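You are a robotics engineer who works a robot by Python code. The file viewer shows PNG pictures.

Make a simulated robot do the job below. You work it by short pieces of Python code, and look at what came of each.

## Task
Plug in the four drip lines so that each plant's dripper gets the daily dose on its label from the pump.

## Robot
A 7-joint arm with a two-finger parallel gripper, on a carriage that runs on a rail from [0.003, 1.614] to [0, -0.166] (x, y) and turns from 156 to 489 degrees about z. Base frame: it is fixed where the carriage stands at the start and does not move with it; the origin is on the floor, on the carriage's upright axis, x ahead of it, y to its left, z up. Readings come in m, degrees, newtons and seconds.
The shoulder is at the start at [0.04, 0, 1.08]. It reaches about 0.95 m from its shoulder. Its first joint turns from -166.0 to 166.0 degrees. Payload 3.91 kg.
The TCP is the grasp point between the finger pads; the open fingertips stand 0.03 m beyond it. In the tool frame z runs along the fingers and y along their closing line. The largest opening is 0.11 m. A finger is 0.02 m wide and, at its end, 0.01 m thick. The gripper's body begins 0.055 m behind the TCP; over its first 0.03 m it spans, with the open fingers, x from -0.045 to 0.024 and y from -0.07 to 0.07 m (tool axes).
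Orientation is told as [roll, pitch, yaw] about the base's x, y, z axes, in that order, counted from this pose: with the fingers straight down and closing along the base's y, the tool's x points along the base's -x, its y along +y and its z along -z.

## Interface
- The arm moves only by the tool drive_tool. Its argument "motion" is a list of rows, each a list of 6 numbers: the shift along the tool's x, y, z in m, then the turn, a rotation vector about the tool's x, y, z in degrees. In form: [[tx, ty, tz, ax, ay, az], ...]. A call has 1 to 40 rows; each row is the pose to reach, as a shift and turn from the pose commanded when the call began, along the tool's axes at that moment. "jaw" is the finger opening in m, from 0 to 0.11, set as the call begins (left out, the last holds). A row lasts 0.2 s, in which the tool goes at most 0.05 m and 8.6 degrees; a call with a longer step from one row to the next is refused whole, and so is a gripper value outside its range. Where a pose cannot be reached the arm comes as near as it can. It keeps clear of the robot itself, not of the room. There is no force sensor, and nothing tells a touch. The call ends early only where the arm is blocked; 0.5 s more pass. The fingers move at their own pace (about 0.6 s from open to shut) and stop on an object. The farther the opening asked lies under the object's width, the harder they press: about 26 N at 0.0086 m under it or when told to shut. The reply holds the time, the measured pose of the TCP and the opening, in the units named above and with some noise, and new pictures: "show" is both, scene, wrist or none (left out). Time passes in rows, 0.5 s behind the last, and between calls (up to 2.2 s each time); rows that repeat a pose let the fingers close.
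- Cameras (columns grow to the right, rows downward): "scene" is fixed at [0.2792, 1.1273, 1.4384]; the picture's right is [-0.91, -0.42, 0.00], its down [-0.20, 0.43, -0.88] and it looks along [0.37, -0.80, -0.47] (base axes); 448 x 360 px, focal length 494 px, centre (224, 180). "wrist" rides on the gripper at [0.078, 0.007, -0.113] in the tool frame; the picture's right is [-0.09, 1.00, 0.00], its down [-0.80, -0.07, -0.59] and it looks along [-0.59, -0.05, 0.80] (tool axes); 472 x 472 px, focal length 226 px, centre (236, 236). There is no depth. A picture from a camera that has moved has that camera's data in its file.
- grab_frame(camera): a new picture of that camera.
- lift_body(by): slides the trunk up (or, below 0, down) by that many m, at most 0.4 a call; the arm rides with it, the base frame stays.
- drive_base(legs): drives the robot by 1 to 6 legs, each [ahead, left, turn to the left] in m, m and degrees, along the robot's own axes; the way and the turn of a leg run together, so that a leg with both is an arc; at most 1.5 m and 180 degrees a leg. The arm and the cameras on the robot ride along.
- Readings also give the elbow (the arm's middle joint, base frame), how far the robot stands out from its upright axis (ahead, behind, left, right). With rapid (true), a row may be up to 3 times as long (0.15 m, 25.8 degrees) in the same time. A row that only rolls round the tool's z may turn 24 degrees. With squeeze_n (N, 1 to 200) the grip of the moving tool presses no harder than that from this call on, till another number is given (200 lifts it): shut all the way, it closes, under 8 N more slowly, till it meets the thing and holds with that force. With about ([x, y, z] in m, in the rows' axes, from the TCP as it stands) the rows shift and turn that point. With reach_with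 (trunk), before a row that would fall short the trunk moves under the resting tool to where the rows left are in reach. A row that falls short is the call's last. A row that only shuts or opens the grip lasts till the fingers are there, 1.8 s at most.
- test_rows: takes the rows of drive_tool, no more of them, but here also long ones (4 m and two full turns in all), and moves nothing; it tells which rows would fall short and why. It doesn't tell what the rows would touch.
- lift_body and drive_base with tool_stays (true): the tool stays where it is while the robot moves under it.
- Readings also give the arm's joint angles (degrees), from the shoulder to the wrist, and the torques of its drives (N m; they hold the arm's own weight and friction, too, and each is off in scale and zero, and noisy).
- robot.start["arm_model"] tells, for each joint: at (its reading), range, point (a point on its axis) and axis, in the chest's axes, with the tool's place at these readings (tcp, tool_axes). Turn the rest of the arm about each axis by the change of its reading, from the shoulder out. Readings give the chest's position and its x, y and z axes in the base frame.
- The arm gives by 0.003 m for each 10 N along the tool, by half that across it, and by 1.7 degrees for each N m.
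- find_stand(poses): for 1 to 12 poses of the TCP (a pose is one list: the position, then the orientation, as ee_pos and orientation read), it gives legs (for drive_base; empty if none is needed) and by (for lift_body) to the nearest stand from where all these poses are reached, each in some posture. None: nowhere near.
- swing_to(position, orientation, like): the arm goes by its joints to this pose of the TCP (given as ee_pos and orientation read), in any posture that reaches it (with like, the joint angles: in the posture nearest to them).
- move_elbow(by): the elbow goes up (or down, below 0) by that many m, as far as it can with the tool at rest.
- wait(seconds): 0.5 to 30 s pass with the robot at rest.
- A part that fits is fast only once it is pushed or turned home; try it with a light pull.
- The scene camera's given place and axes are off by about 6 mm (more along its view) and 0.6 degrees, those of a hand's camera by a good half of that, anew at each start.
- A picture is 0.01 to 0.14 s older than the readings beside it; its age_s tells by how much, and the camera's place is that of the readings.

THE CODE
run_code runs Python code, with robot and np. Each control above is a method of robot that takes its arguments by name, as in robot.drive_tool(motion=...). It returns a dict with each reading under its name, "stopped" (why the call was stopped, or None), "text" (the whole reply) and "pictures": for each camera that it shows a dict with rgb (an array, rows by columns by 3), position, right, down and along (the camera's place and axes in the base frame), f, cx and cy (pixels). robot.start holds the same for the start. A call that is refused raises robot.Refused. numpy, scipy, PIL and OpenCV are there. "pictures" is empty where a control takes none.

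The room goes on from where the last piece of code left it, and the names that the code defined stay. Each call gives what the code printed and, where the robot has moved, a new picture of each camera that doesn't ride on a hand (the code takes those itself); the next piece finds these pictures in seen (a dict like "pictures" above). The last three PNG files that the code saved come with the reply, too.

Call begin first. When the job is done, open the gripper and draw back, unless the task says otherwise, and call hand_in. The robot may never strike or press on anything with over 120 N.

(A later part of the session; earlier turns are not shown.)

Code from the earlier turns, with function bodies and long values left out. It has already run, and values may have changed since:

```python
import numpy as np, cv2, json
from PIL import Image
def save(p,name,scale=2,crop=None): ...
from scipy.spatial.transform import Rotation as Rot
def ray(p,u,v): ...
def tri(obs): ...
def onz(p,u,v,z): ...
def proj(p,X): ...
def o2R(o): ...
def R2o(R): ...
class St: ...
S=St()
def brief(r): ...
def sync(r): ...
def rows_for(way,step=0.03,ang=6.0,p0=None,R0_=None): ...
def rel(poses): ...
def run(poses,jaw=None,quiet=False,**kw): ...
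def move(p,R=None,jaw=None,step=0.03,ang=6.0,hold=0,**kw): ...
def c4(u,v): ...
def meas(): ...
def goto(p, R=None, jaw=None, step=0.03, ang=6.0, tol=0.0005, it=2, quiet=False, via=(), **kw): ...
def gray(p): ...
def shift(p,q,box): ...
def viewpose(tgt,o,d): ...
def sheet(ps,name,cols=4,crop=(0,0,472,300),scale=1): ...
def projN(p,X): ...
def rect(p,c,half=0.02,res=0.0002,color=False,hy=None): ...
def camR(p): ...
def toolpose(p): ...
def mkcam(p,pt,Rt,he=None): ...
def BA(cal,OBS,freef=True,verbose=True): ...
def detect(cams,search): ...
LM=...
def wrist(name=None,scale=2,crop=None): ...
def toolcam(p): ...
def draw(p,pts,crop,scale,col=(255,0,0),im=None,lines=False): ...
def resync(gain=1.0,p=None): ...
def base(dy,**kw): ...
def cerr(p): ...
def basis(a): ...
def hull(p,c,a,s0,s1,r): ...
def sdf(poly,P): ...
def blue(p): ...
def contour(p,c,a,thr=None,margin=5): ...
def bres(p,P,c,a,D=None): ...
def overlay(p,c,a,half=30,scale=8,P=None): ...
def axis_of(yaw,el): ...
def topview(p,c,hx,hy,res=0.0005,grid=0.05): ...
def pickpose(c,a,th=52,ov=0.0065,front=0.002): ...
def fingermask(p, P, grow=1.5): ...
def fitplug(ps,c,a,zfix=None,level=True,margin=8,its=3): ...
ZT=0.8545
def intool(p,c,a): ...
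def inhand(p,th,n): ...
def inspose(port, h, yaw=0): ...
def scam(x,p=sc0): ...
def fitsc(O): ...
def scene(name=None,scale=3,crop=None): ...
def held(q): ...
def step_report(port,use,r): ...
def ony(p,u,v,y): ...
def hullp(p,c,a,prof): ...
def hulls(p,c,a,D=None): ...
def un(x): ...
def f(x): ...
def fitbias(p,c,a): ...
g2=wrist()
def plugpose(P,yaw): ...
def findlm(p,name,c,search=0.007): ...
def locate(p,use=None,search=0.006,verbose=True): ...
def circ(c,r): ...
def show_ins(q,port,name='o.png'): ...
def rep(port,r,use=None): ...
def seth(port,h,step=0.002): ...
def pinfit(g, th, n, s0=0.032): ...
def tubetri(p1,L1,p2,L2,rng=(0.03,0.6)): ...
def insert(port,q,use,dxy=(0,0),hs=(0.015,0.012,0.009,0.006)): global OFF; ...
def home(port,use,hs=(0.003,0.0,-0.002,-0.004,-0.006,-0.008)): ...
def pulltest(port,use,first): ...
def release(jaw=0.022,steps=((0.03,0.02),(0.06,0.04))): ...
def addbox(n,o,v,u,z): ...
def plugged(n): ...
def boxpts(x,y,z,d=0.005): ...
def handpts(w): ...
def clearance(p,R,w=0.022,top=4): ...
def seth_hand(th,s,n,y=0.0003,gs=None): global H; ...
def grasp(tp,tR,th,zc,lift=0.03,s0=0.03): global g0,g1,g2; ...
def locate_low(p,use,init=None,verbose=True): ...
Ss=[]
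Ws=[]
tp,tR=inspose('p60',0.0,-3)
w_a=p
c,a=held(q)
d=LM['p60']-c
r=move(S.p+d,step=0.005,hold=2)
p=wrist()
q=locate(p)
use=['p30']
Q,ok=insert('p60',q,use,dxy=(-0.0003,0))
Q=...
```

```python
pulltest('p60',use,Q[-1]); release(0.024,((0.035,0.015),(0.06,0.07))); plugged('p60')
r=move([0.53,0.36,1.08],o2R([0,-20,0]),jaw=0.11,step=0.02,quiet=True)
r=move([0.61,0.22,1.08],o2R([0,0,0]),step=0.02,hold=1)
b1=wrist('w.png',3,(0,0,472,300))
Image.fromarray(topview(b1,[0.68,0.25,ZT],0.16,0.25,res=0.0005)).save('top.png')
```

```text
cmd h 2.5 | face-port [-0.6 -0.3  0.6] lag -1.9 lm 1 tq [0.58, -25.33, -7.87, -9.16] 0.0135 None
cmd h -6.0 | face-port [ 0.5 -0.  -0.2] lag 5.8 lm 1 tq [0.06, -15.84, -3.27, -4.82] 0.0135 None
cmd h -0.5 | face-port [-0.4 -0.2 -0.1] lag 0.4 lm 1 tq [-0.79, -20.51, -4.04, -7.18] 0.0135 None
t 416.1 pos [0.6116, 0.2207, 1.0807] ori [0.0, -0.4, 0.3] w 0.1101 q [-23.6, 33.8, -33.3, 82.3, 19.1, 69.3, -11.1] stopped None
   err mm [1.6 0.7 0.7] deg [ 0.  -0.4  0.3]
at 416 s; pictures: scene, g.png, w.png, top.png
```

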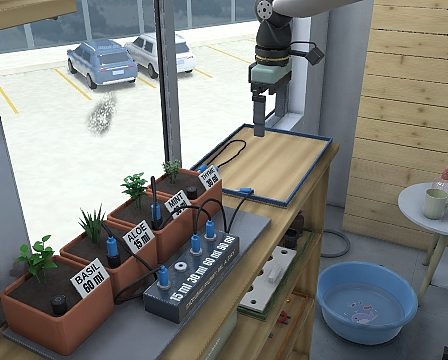

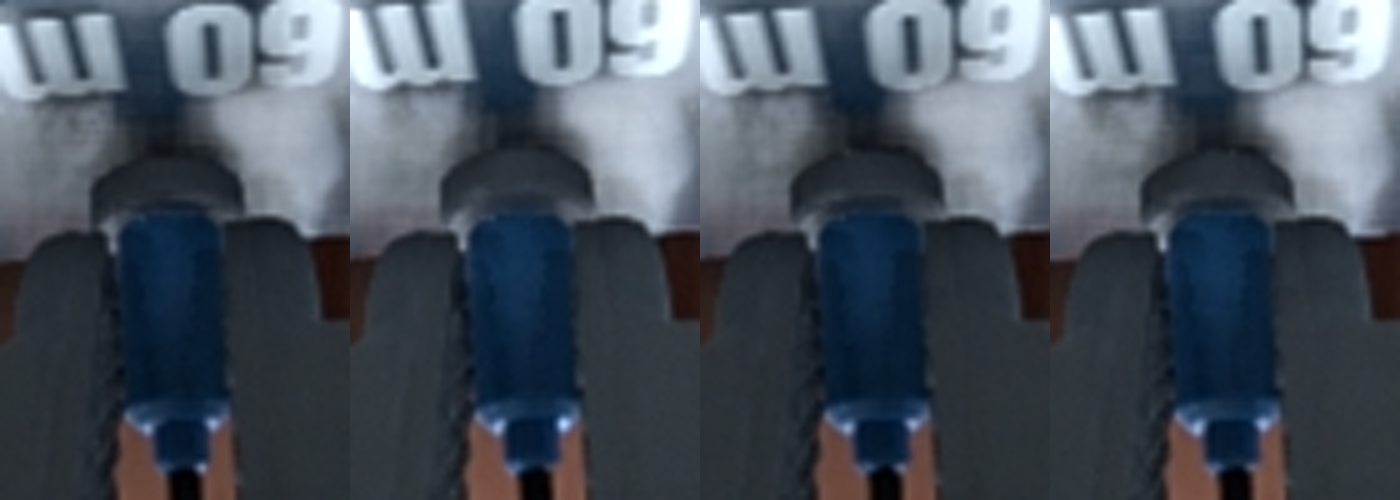

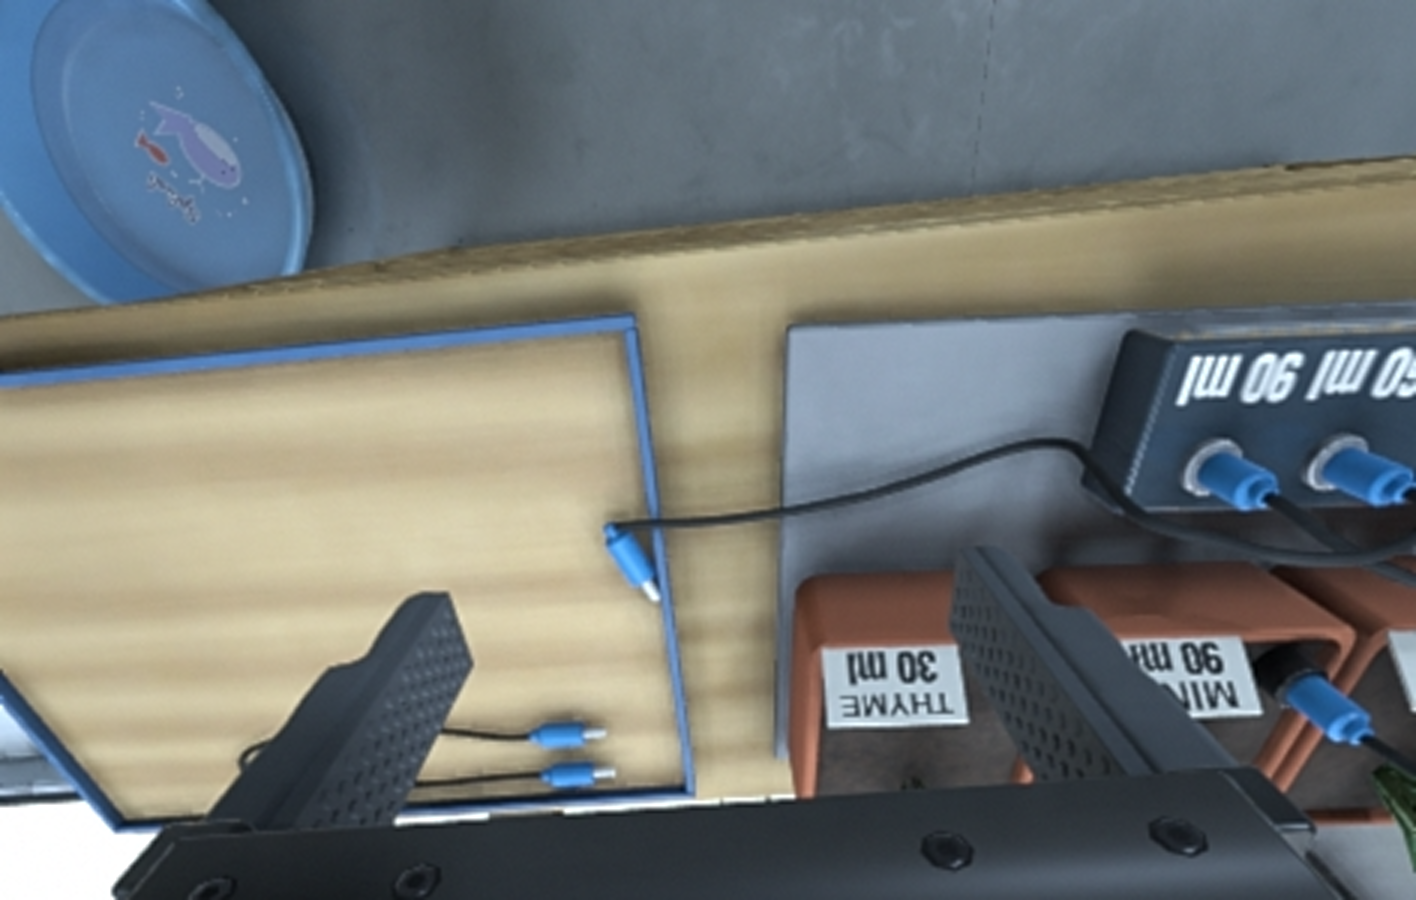

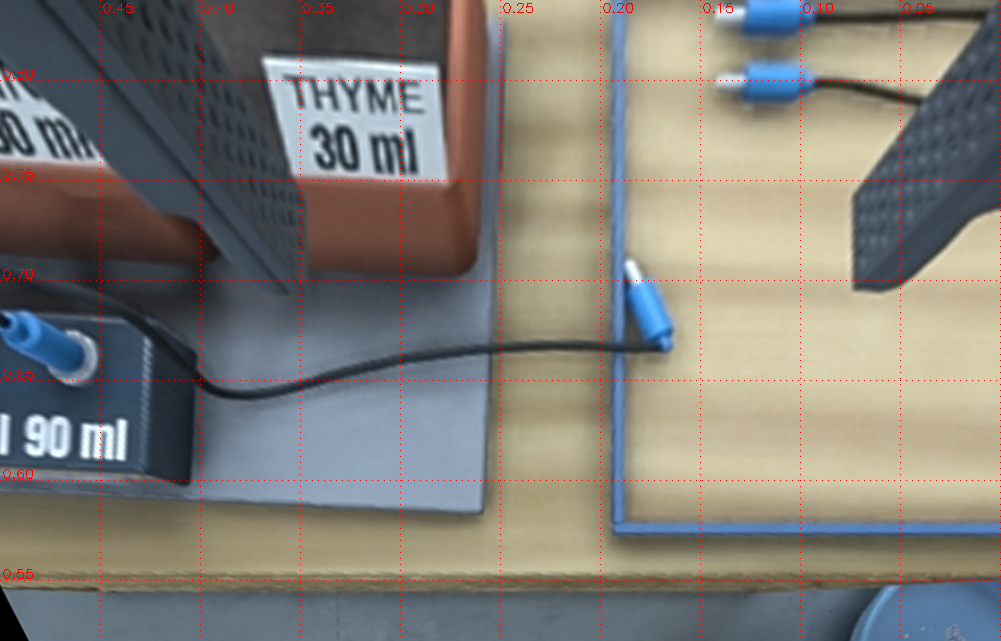

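```python
r=move([0.665,0.17,0.945],o2R([0,0,0]),quiet=True); b2=wrist()
r=move([0.675,0.145,0.925],o2R([0,-30,80]),quiet=True); b3=wrist(); print(r['stopped'],r['joint angles'])
c,a,e,Ps=fitplug([b1,b2,b3],[0.697,0.180,ZT],[0.92,0.40,0],None,level=False,margin=4); print(c,a,e,np.degrees(np.arctan2(a[1],a[0])))
cB,aB=c,a
Image.fromarray(np.hstack([overlay(p,c,a,45,7,P) for p,P in zip([b1,b2,b3],Ps)])).save('o.png')
sheet([b2,b3],'w.png',2,(0,0,472,300),2)
```

```text
None [18.0, 52.0, 5.5, 74.2, 30.1, 59.4, -110.4]
[0.6961 0.1841 0.8563] [0.859  0.5116 0.0184] 1.7652251888396817 30.777964508898012
at 421 s; pictures: scene, o.png, w.png
```

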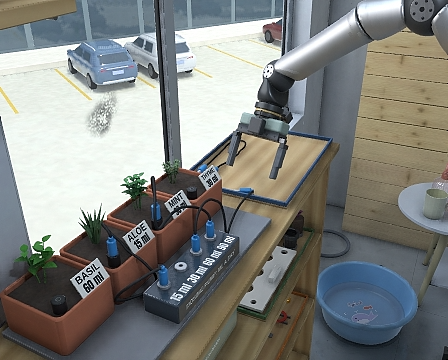

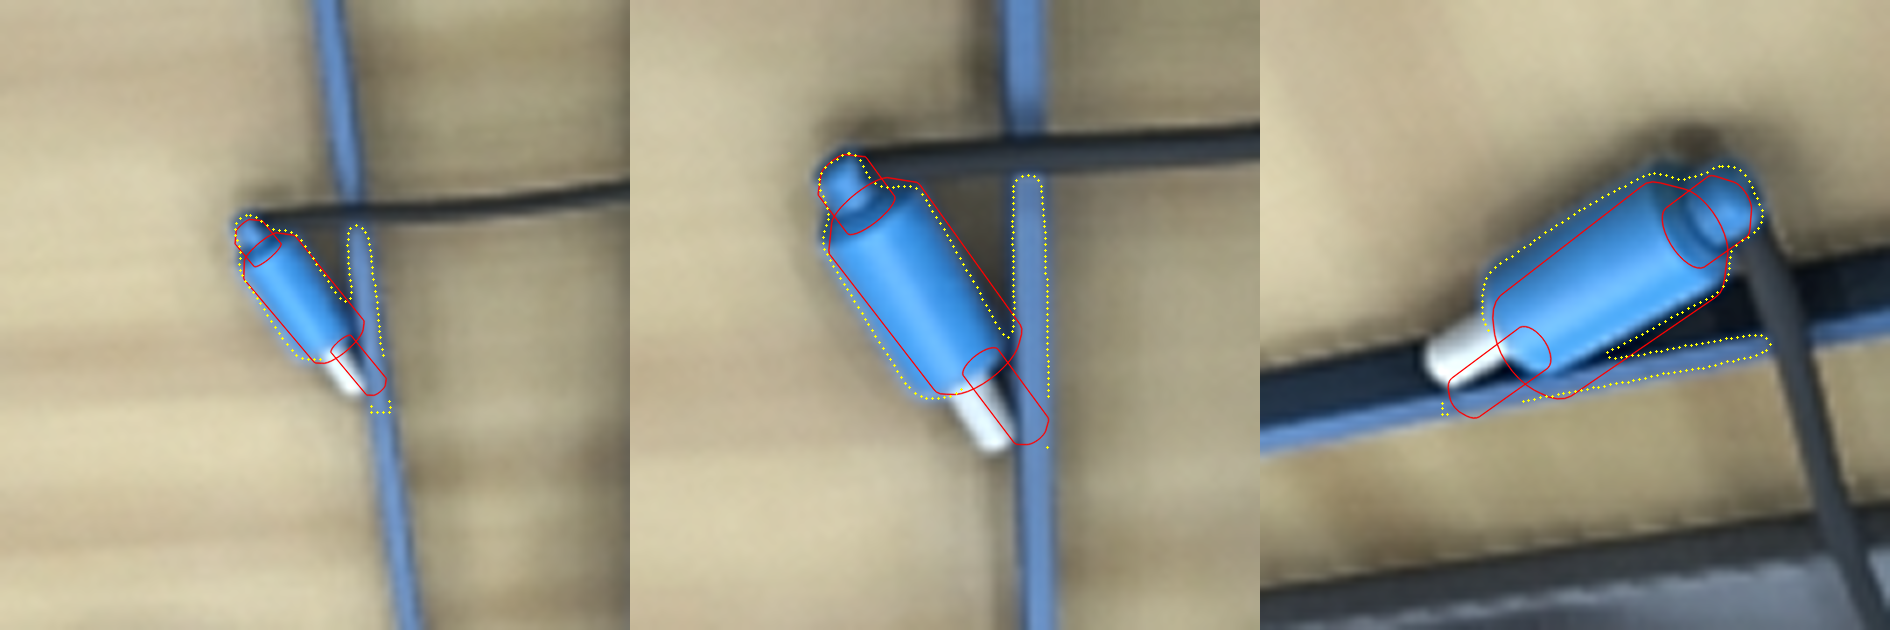

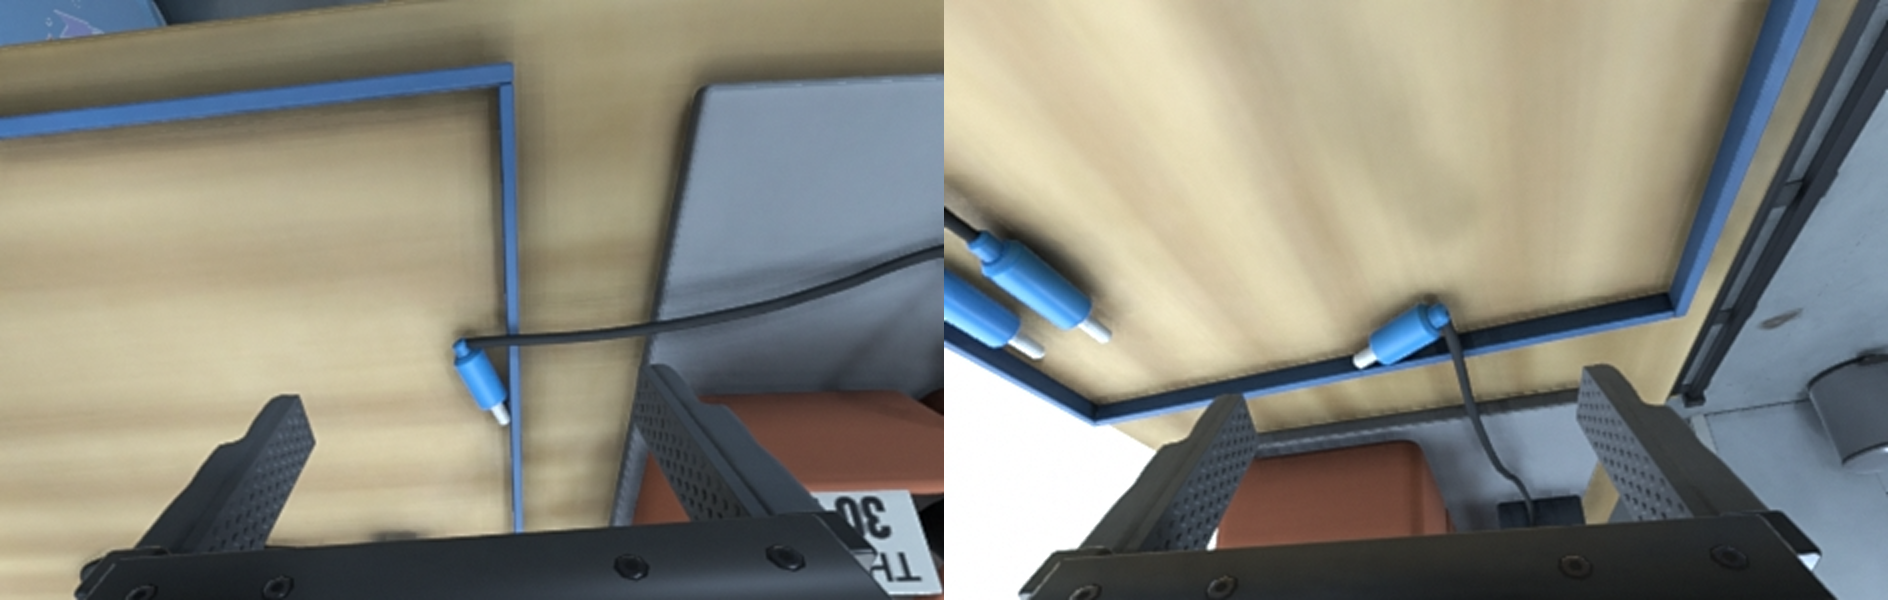

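```python
print('rim top inner',tri([(b2,501/2,85/2),(b3,(1676-944)/2,315/2)]))
print('rim top outer',tri([(b2,514/2,63/2),(b3,(1688-944)/2,318/2)]))
print('rim bottom inner',onz(b3,(1669-944)/2,293/2,0.847))
print('pin tip',tri([(b2,505/2,423/2),(b3,(1355-944)/2,364/2)]))
print('nub',tri([(b2,460/2,344/2),(b3,(1443-944)/2,315/2)]))
for u in (1500,1600): print(onz(b3,(u-944)/2,(315+(1676-u)*0.178)/2,0.857))
```

```text
rim top inner (array([0.5791, 0.1891, 0.8592]), array([0.0006, 0.0006]))
rim top outer (array([0.5738, 0.1934, 0.8584]), array([0.0008, 0.0008]))
rim bottom inner [0.5779 0.19   0.847 ]
pin tip (array([0.7102, 0.186 , 0.8552]), array([0.0001, 0.0001]))
nub (array([0.6668, 0.1672, 0.8554]), array([0.0003, 0.0003]))
[0.6465 0.1905 0.857 ]
[0.606  0.1912 0.857 ]
at 421 s; pictures: none, as the robot has not moved
```

```python
Rn=o2R([0,0,100]); st=np.array([0.689,0.202,0.8905])
print(clearance(st,Rn,0.0))
r=move([0.68,0.19,0.95],Rn,jaw=0.0,quiet=True,hold=2)
zs=[]
for dz in (0.02,0.008):
    r=move(st+[0,0,dz],step=0.01,hold=1,quiet=True); g=wrist(); zs+=[cerr(g)[0],(np.array(r['ee_pos'])-S.p)*1000]
off=np.mean(zs,0)/1000; print(zs,off)
r=move(st-off,step=0.004,hold=1); Ws=[wrist()]; print(r['joint torques'])
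dirn=np.array([0.22,-0.975,0])
for k in range(3):
    r=move(S.p+dirn*0.01,step=0.003,hold=1,quiet=True); Ws.append(wrist()); print(cerr(Ws[-1]),r['joint torques'],r['stopped'])
sheet(Ws,'w.png',4,(170,130,310,280),3.4)
```

```text
[(11.0, 'box', 'thyme label'), (23.9, 'body', 'thyme pot'), (24.8, 'box', 'thyme pot'), (26.8, 'body', 'thyme label')]
[array([-0.6,  2.9,  0.7]), array([ 0.9,  0.1, -0.5]), array([ 1.3,  2.1, -0.2]), array([ 1.3, -0.7, -1. ])] [ 0.0007  0.0011 -0.0002]
t 426.4 pos [0.6908, 0.201, 0.8895] ori [-0.3, 0.0, 100.2] w 0.0 q [-3.2, 54.5, -6.2, 70.3, 6.1, 55.1, -103.0] stopped None
   err mm [ 2.5  0.1 -1.2] deg [ 0.05 -0.3   0.2 ]
[0.08, -24.04, -0.8, -7.59, -0.21, 0.02, 0.08]
(array([1.2, 2.4, 0.2]), array([ 0.01, -0.37,  0.13])) [0.35, -24.58, -0.72, -7.06, -0.25, -0.01, -0.01] None
(array([0.2, 1.1, 1.1]), array([-0.03, -0.38,  0.17])) [0.48, -22.75, -0.78, -6.67, -0.3, 0.29, 0.04] None
(array([ 0.2,  0.7, -0.1]), array([-0.08, -0.31,  0.19])) [0.35, -23.92, -1.03, -7.31, -0.22, 0.0, 0.06] None
at 430 s; pictures: scene, w.png
```

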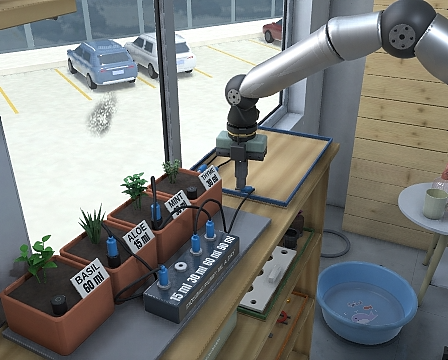

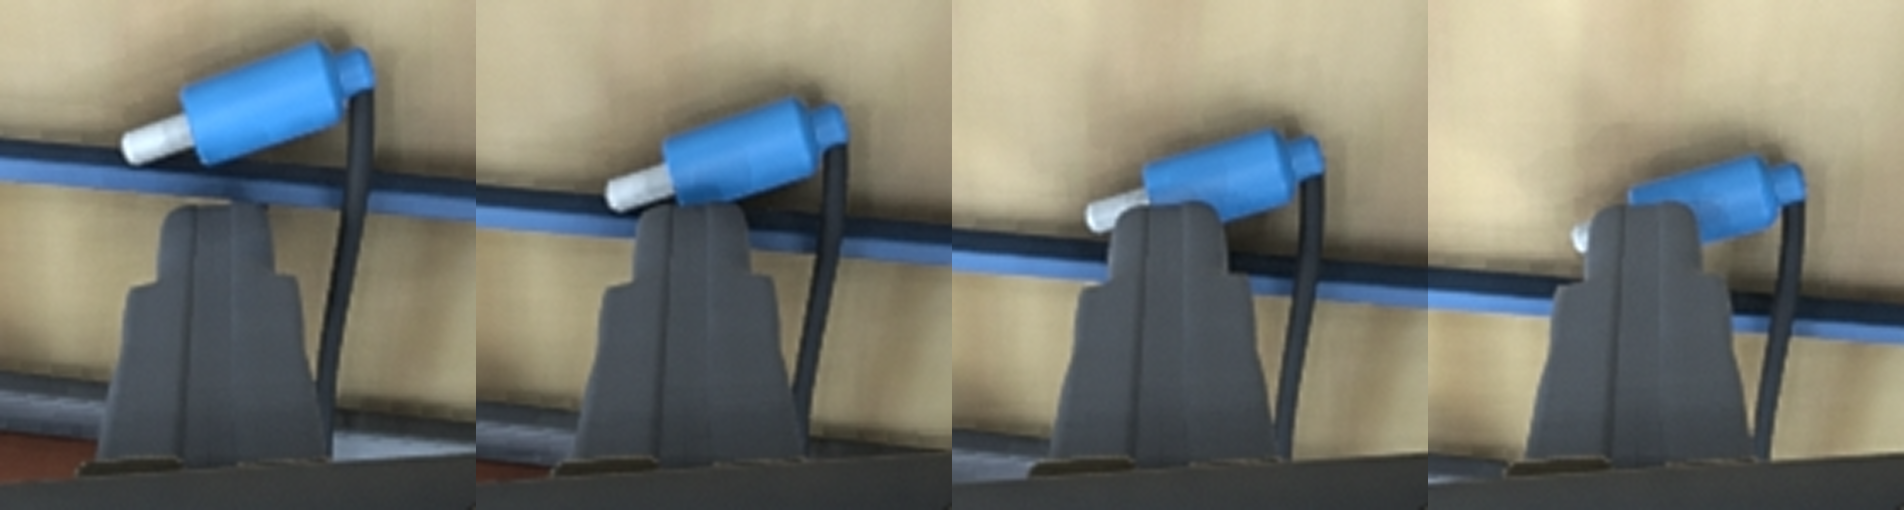

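```python
Ws=[]
for k in range(2):
    r=move(S.p+dirn*0.011,step=0.003,hold=1,quiet=True); Ws.append(wrist()); print(cerr(Ws[-1]),r['joint torques'],r['stopped'])
r=move(S.p+[0,0.0,0.02],step=0.005,hold=1,quiet=True); Ws.append(wrist())
r=move([0.68,0.16,0.94],o2R([0,0,60]),jaw=0.08,hold=3,quiet=True); b1=wrist(); Ws.append(b1)
sheet(Ws,'w.png',4,(170,100,310,280),3.4)
Image.fromarray(topview(b1,[0.68,0.17,ZT],0.05,0.06,res=0.00015,grid=0.01)).save('top.png')
```

```text
(array([ 0.1,  1.6, -0.8]), array([-0.02, -0.29,  0.21])) [0.71, -24.93, -0.63, -7.38, -0.17, 0.08, -0.02] None
(array([1. , 1.5, 1.3]), array([ 0.07, -0.4 ,  0.16])) [0.61, -24.86, -0.82, -7.53, -0.17, 0.02, -0.01] None
at 436 s; pictures: scene, w.png, top.png
```

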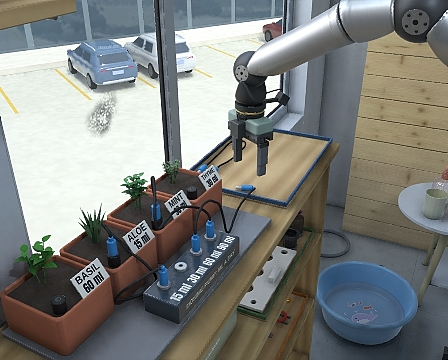

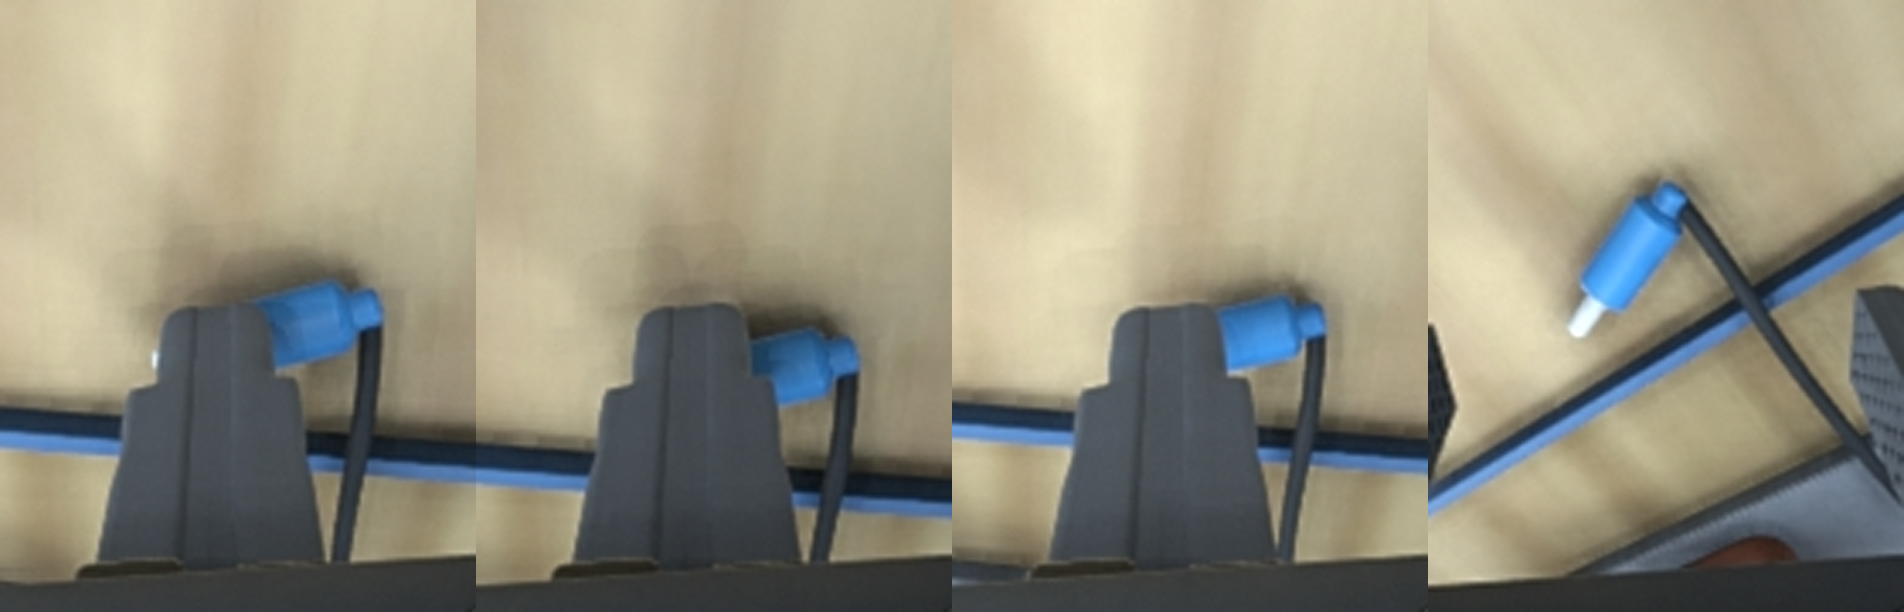

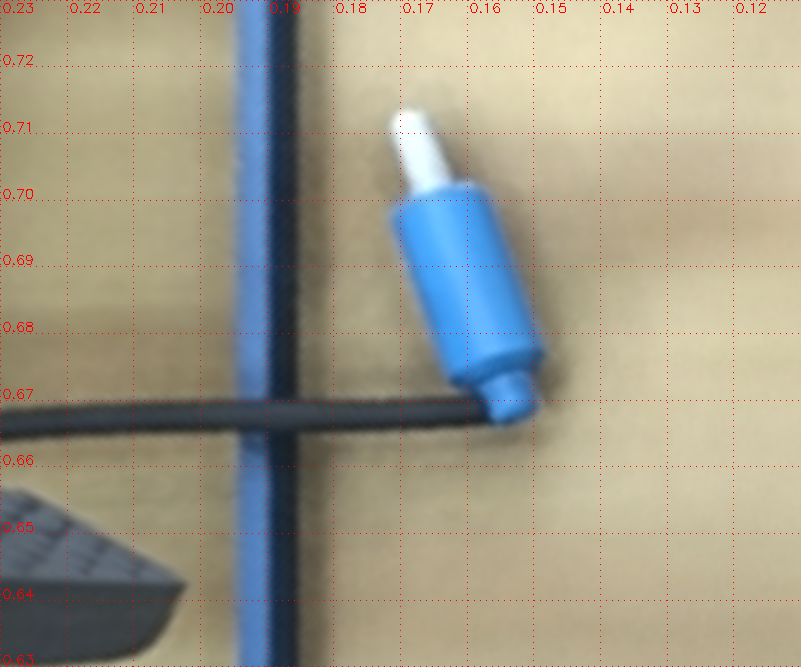

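```python
c,a,e,Ps=fitplug([b1],[0.7005,0.1645,ZT],axis_of(np.radians(20),0),ZT,margin=4); print(c,a,e,np.degrees(np.arctan2(a[1],a[0]))); cB,aB=c,a
aG=axis_of(np.radians(10),0); cG=cB-aB*0.014+aG*0.014
tp,tR=pickpose(cG,aG,42); print(tp,R2o(tR),clearance(tp,tR,0.026))
way=[(np.array([0.67,0.15,0.96]),o2R([0,15,110])),(np.array([0.67,0.155,0.95]),o2R([0,35,150])),(tp+[0,0,0.05],tR),(tp,tR)]
print(robot.test_rows(motion=rel(way))['text'])
```

```text
[0.6997 0.1644 0.8545] [ 0.9426  0.3338 -0.    ] 0.09588600506036174 19.499079630242854
[0.6712 0.157  0.877 ] [   0.   42. -170.] [(64.1, 'body', 'mat'), (69.3, 'body', 'thyme pot'), (70.6, 'finger', 'mat'), (72.4, 'finger', 'thyme pot')]
every row is in reach
at 436 s; pictures: scene
```

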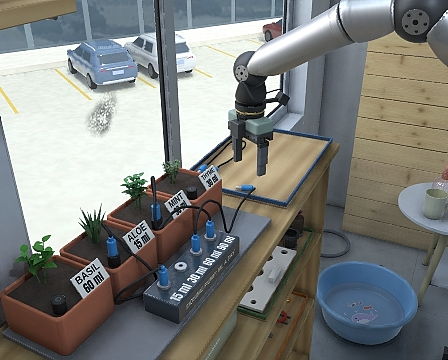

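```python
r=run(rows_for(way[:3],0.02,6),jaw=0.026)
r=move(tp+[0,0,0.025],tR,step=0.012,hold=1)
p=wrist(); print(cerr(p))
c,a,e,Ps=fitplug([p],cB,aB,ZT,margin=5); print(c,a,e,'rel',c-p['pt'],'want',cB-tp)
Image.fromarray(overlay(p,c,a,70,6,Ps[0])).save('o.png')
```

```text
t 440.9 pos [0.6723, 0.1561, 0.9267] ori [-0.1, 42.0, -169.9] w 0.0258 q [14.2, 38.5, 7.9, 107.1, -54.3, -9.4, -142.0] stopped None
   err mm [ 1.1 -0.9 -0.3] deg [0.07 0.01 0.17]
t 441.9 pos [0.6737, 0.1574, 0.9025] ori [-0.2, 42.0, -170.0] w 0.0258 q [10.2, 41.2, 2.8, 106.6, -50.6, -13.0, -144.1] stopped None
   err mm [2.5 0.4 0.5] deg [0.15 0.03 0.13]
(array([ 0.9, -0.3,  0.7]), array([ 0.11, -0.02,  0.14]))
[0.6968 0.1637 0.8545] [0.9398 0.3417 0.    ] 0.0877252837560881 rel [ 0.0247  0.007  -0.0482] want [ 0.0285  0.0074 -0.0225]
at 442 s; pictures: scene, o.png
```

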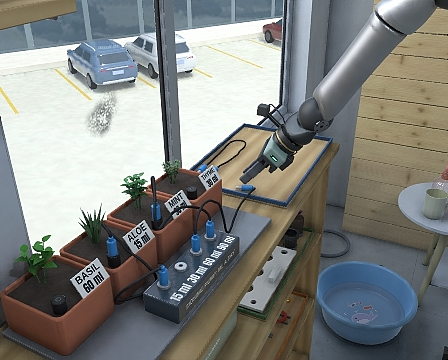

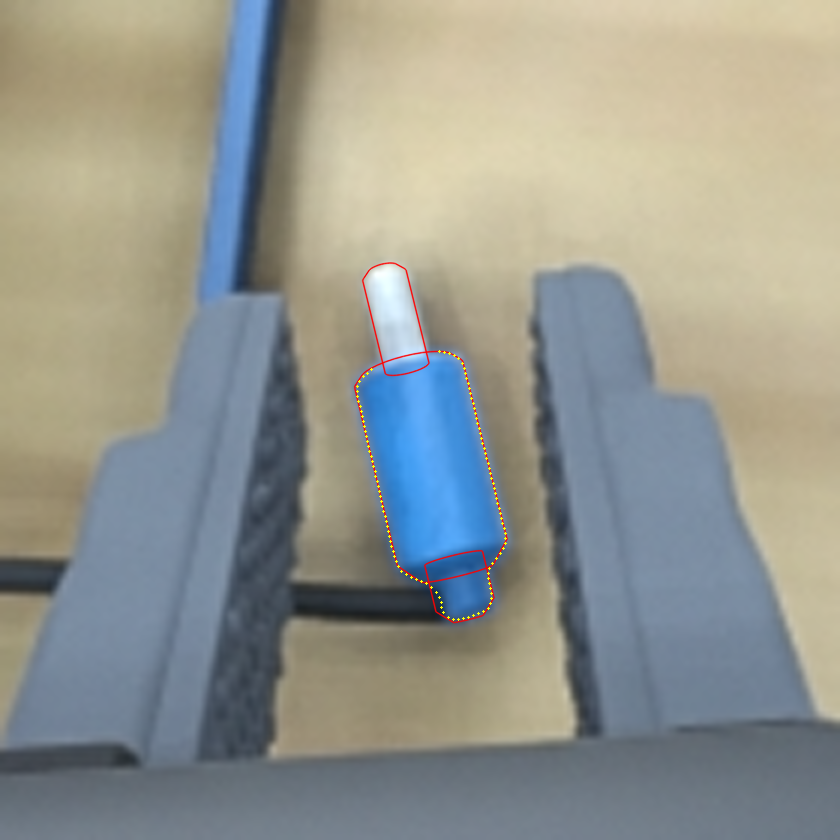

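```python
grasp(tp+[-0.0038,-0.0006,-0.0002],tR,42,ZT,s0=0.0295)
```

```text
tq [0.29, -20.86, -0.05, -5.9]
z err [-0.8  1.2 -1.   0. ] tq [0.32, -20.7, -0.08, -4.98] None
width 0.0138
n 0.02268840699627419
pin fit s,y mm [31.5827  0.9167] bias px 0.08 res 0.22
at 446 s; pictures: scene, o.png
```

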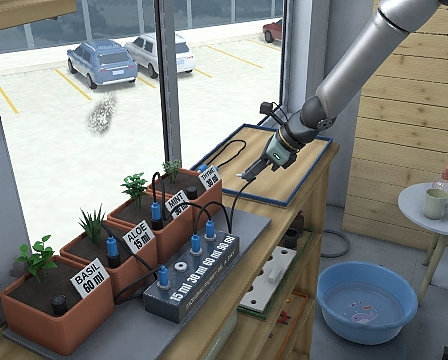

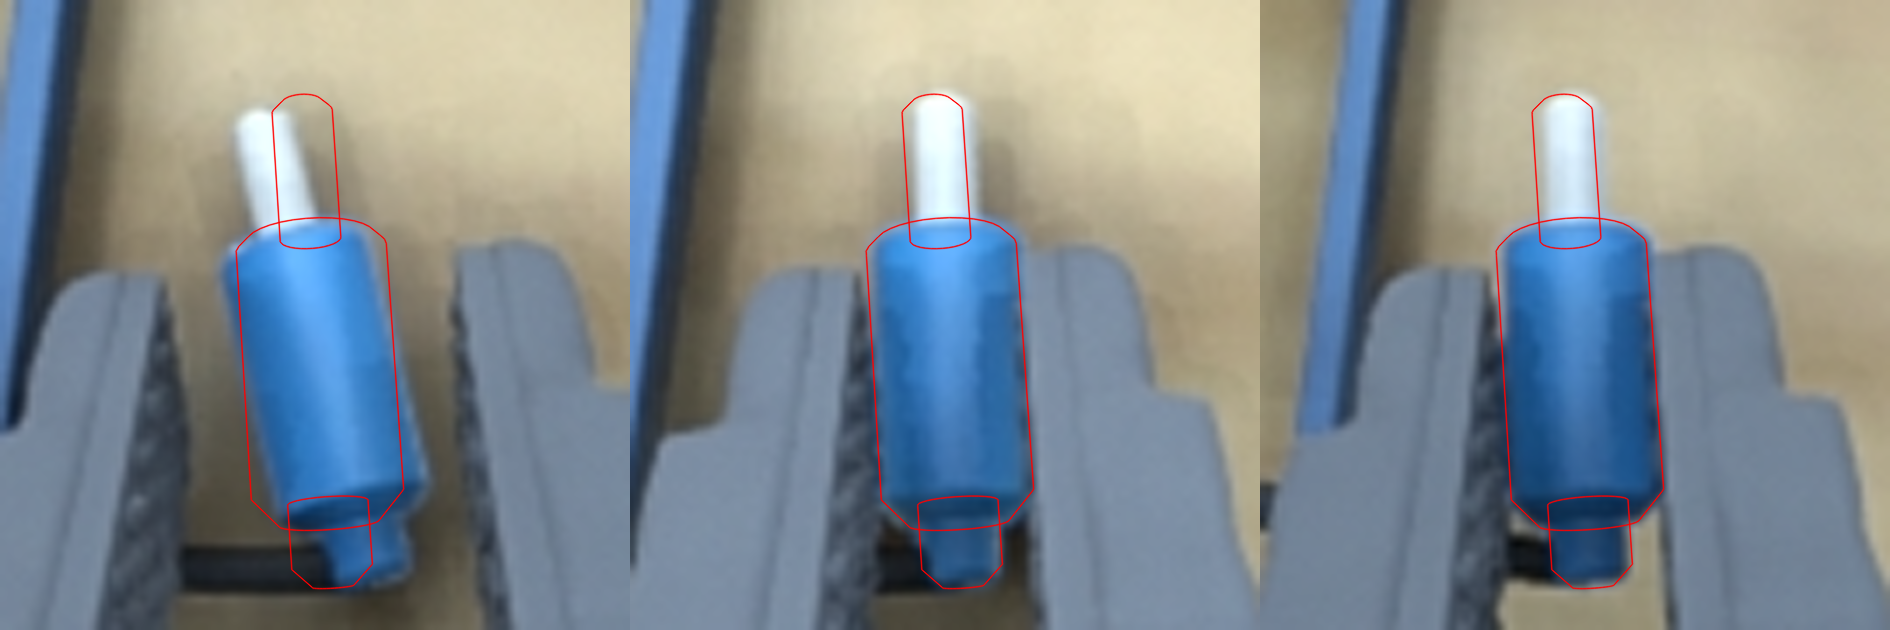

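```python
c_,at,nt=inhand(g2,42,0); a_=at+[0,0.028,0]; H={'a':a_/np.linalg.norm(a_),'c':at*0.0314+nt*0.0227+[0,0.0007,0]}
r=move([0.64,0.19,0.99],step=0.012,quiet=True); Ss=[scene()]
Rm=S.R@Rot.from_rotvec([0,0,np.radians(90)]).as_matrix(); print(R2o(Rm),Rm[:,0])
if Rm[1,0]>0: Rm=S.R@Rot.from_rotvec([0,0,np.radians(-90)]).as_matrix()
pe,Re=plugpose([0.58,0.33,1.08],0)
print(robot.test_rows(motion=rel([(np.array([0.60,0.25,1.06]),Rm),(pe,Re)]))['text'])
r=move([0.60,0.25,1.06],Rm,step=0.012,ang=5,hold=1); Ss.append(scene())
r=move(pe,Re,step=0.012,ang=5,hold=2); Ss.append(scene()); g3=wrist()
sheet(Ss,'s.png',3,(110,60,340,300),2.8)
Image.fromarray(np.hstack([overlay(toolcam(g),H['c'],H['a'],45,7) for g in (g2,g3)])).save('o.png')
```

```text
[-42.   0. 100.] [ 0.1736 -0.9848  0.    ]
would fall short: row 2 (row 2: joint 5, 7 at its end (1 is at the shoulder); short by 0.001 m and 3.0 degrees; another posture of the arm reaches the last pose; with reach_with the robot looks for a place from which the rows are in reach)
t 452.4 pos [0.6014, 0.2482, 1.0592] ori [-42.2, 0.1, 100.3] w 0.0137 q [13.4, 16.8, 18.8, 118.0, -13.4, 4.2, -83.6] stopped None
   err mm [ 1.4 -1.8 -0.8] deg [-0.06 -0.21  0.3 ]
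t 456.9 pos [0.5581, 0.3295, 1.1106] ori [-2.8, -48.2, 2.4] w 0.0137 q [-82.7, 21.2, -73.2, 121.9, 40.1, 6.4, -18.7] stopped None
   err mm [ 0.8 -0.7 -0.8] deg [-0.26 -0.23  0.32]
at 457 s; pictures: scene, s.png, o.png
```

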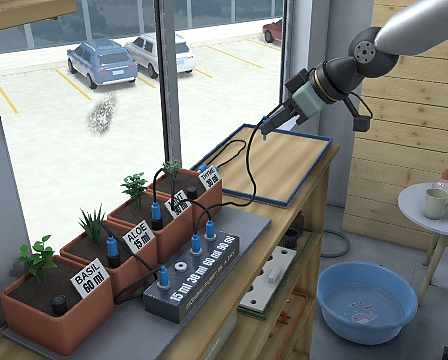

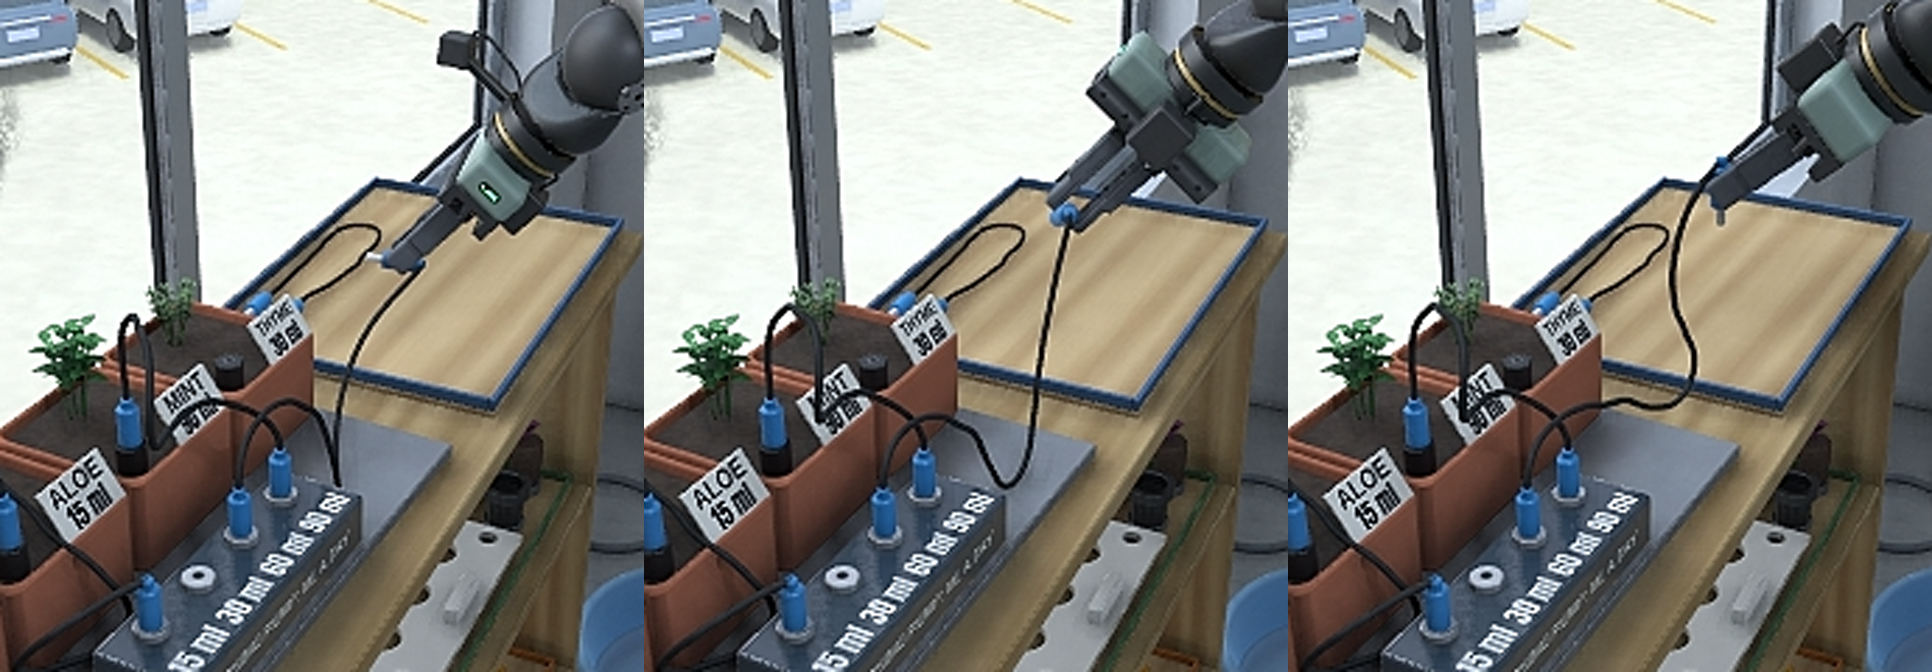

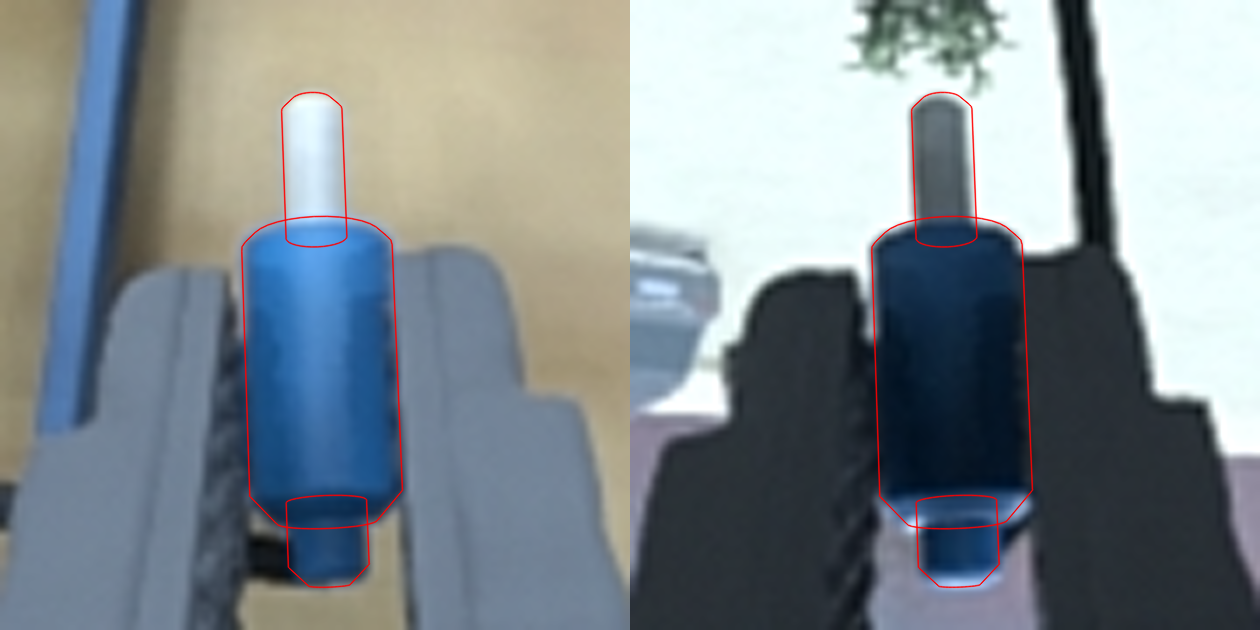

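```python
r=move(*plugpose([0.57,0.42,1.15],0),step=0.012,ang=4,hold=1)
base(0.28,tool_stays=True)
Ss=[scene()]
for P,yw in [([0.54,0.55,1.17],0),([0.57,0.68,1.13],0),([0.66,0.73,1.07],0)]:
    r=move(*plugpose(P,yw),step=0.01,ang=3,hold=2); Ss.append(scene())
p=wrist('w.png',3,(0,0,472,300))
sheet(Ss,'s.png',2,(20,60,320,340),2.8)
```

```text
t 459.3 pos [0.5481, 0.419, 1.1791] ori [-2.1, -48.0, 1.9] w 0.0137 q [-98.8, 36.0, -91.0, 110.5, 41.4, 26.1, -6.8] stopped None
   err mm [ 0.8 -1.2 -2.3] deg [ 0.2  -0.02  0.34]
t 465.6 pos [0.5463, 0.4183, 1.1804] ori [-2.2, -48.1, 1.8] w 0.0137 q [-108.1, 4.2, -119.9, 121.3, 37.6, 16.0, -42.2] stopped None
[0.0025, 0.4714, 1.1] [0.0007, 0.4711, 1.0788]
t 468.9 pos [0.5154, 0.5497, 1.1994] ori [-2.2, -48.1, 1.9] w 0.0137 q [-111.8, 23.3, -114.5, 122.8, 44.2, 22.8, -29.3] stopped None
   err mm [-1.9 -0.5 -2. ] deg [ 0.13 -0.12  0.27]
t 472.8 pos [0.5473, 0.6799, 1.1607] ori [-2.2, -48.0, 1.4] w 0.0137 q [-97.5, 36.3, -90.5, 114.0, 48.1, 23.5, -13.9] stopped None
   err mm [ 0.  -0.3 -0.7] deg [ 0.13 -0.02 -0.23]
t 475.7 pos [0.6347, 0.73, 1.101] ori [-2.2, -48.1, 1.5] w 0.0137 q [-76.7, 45.7, -71.1, 99.0, 53.6, 22.3, -11.5] stopped None
   err mm [-2.6 -0.2 -0.4] deg [ 0.13 -0.12 -0.13]
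at 476 s; pictures: scene, w.png, s.png
```

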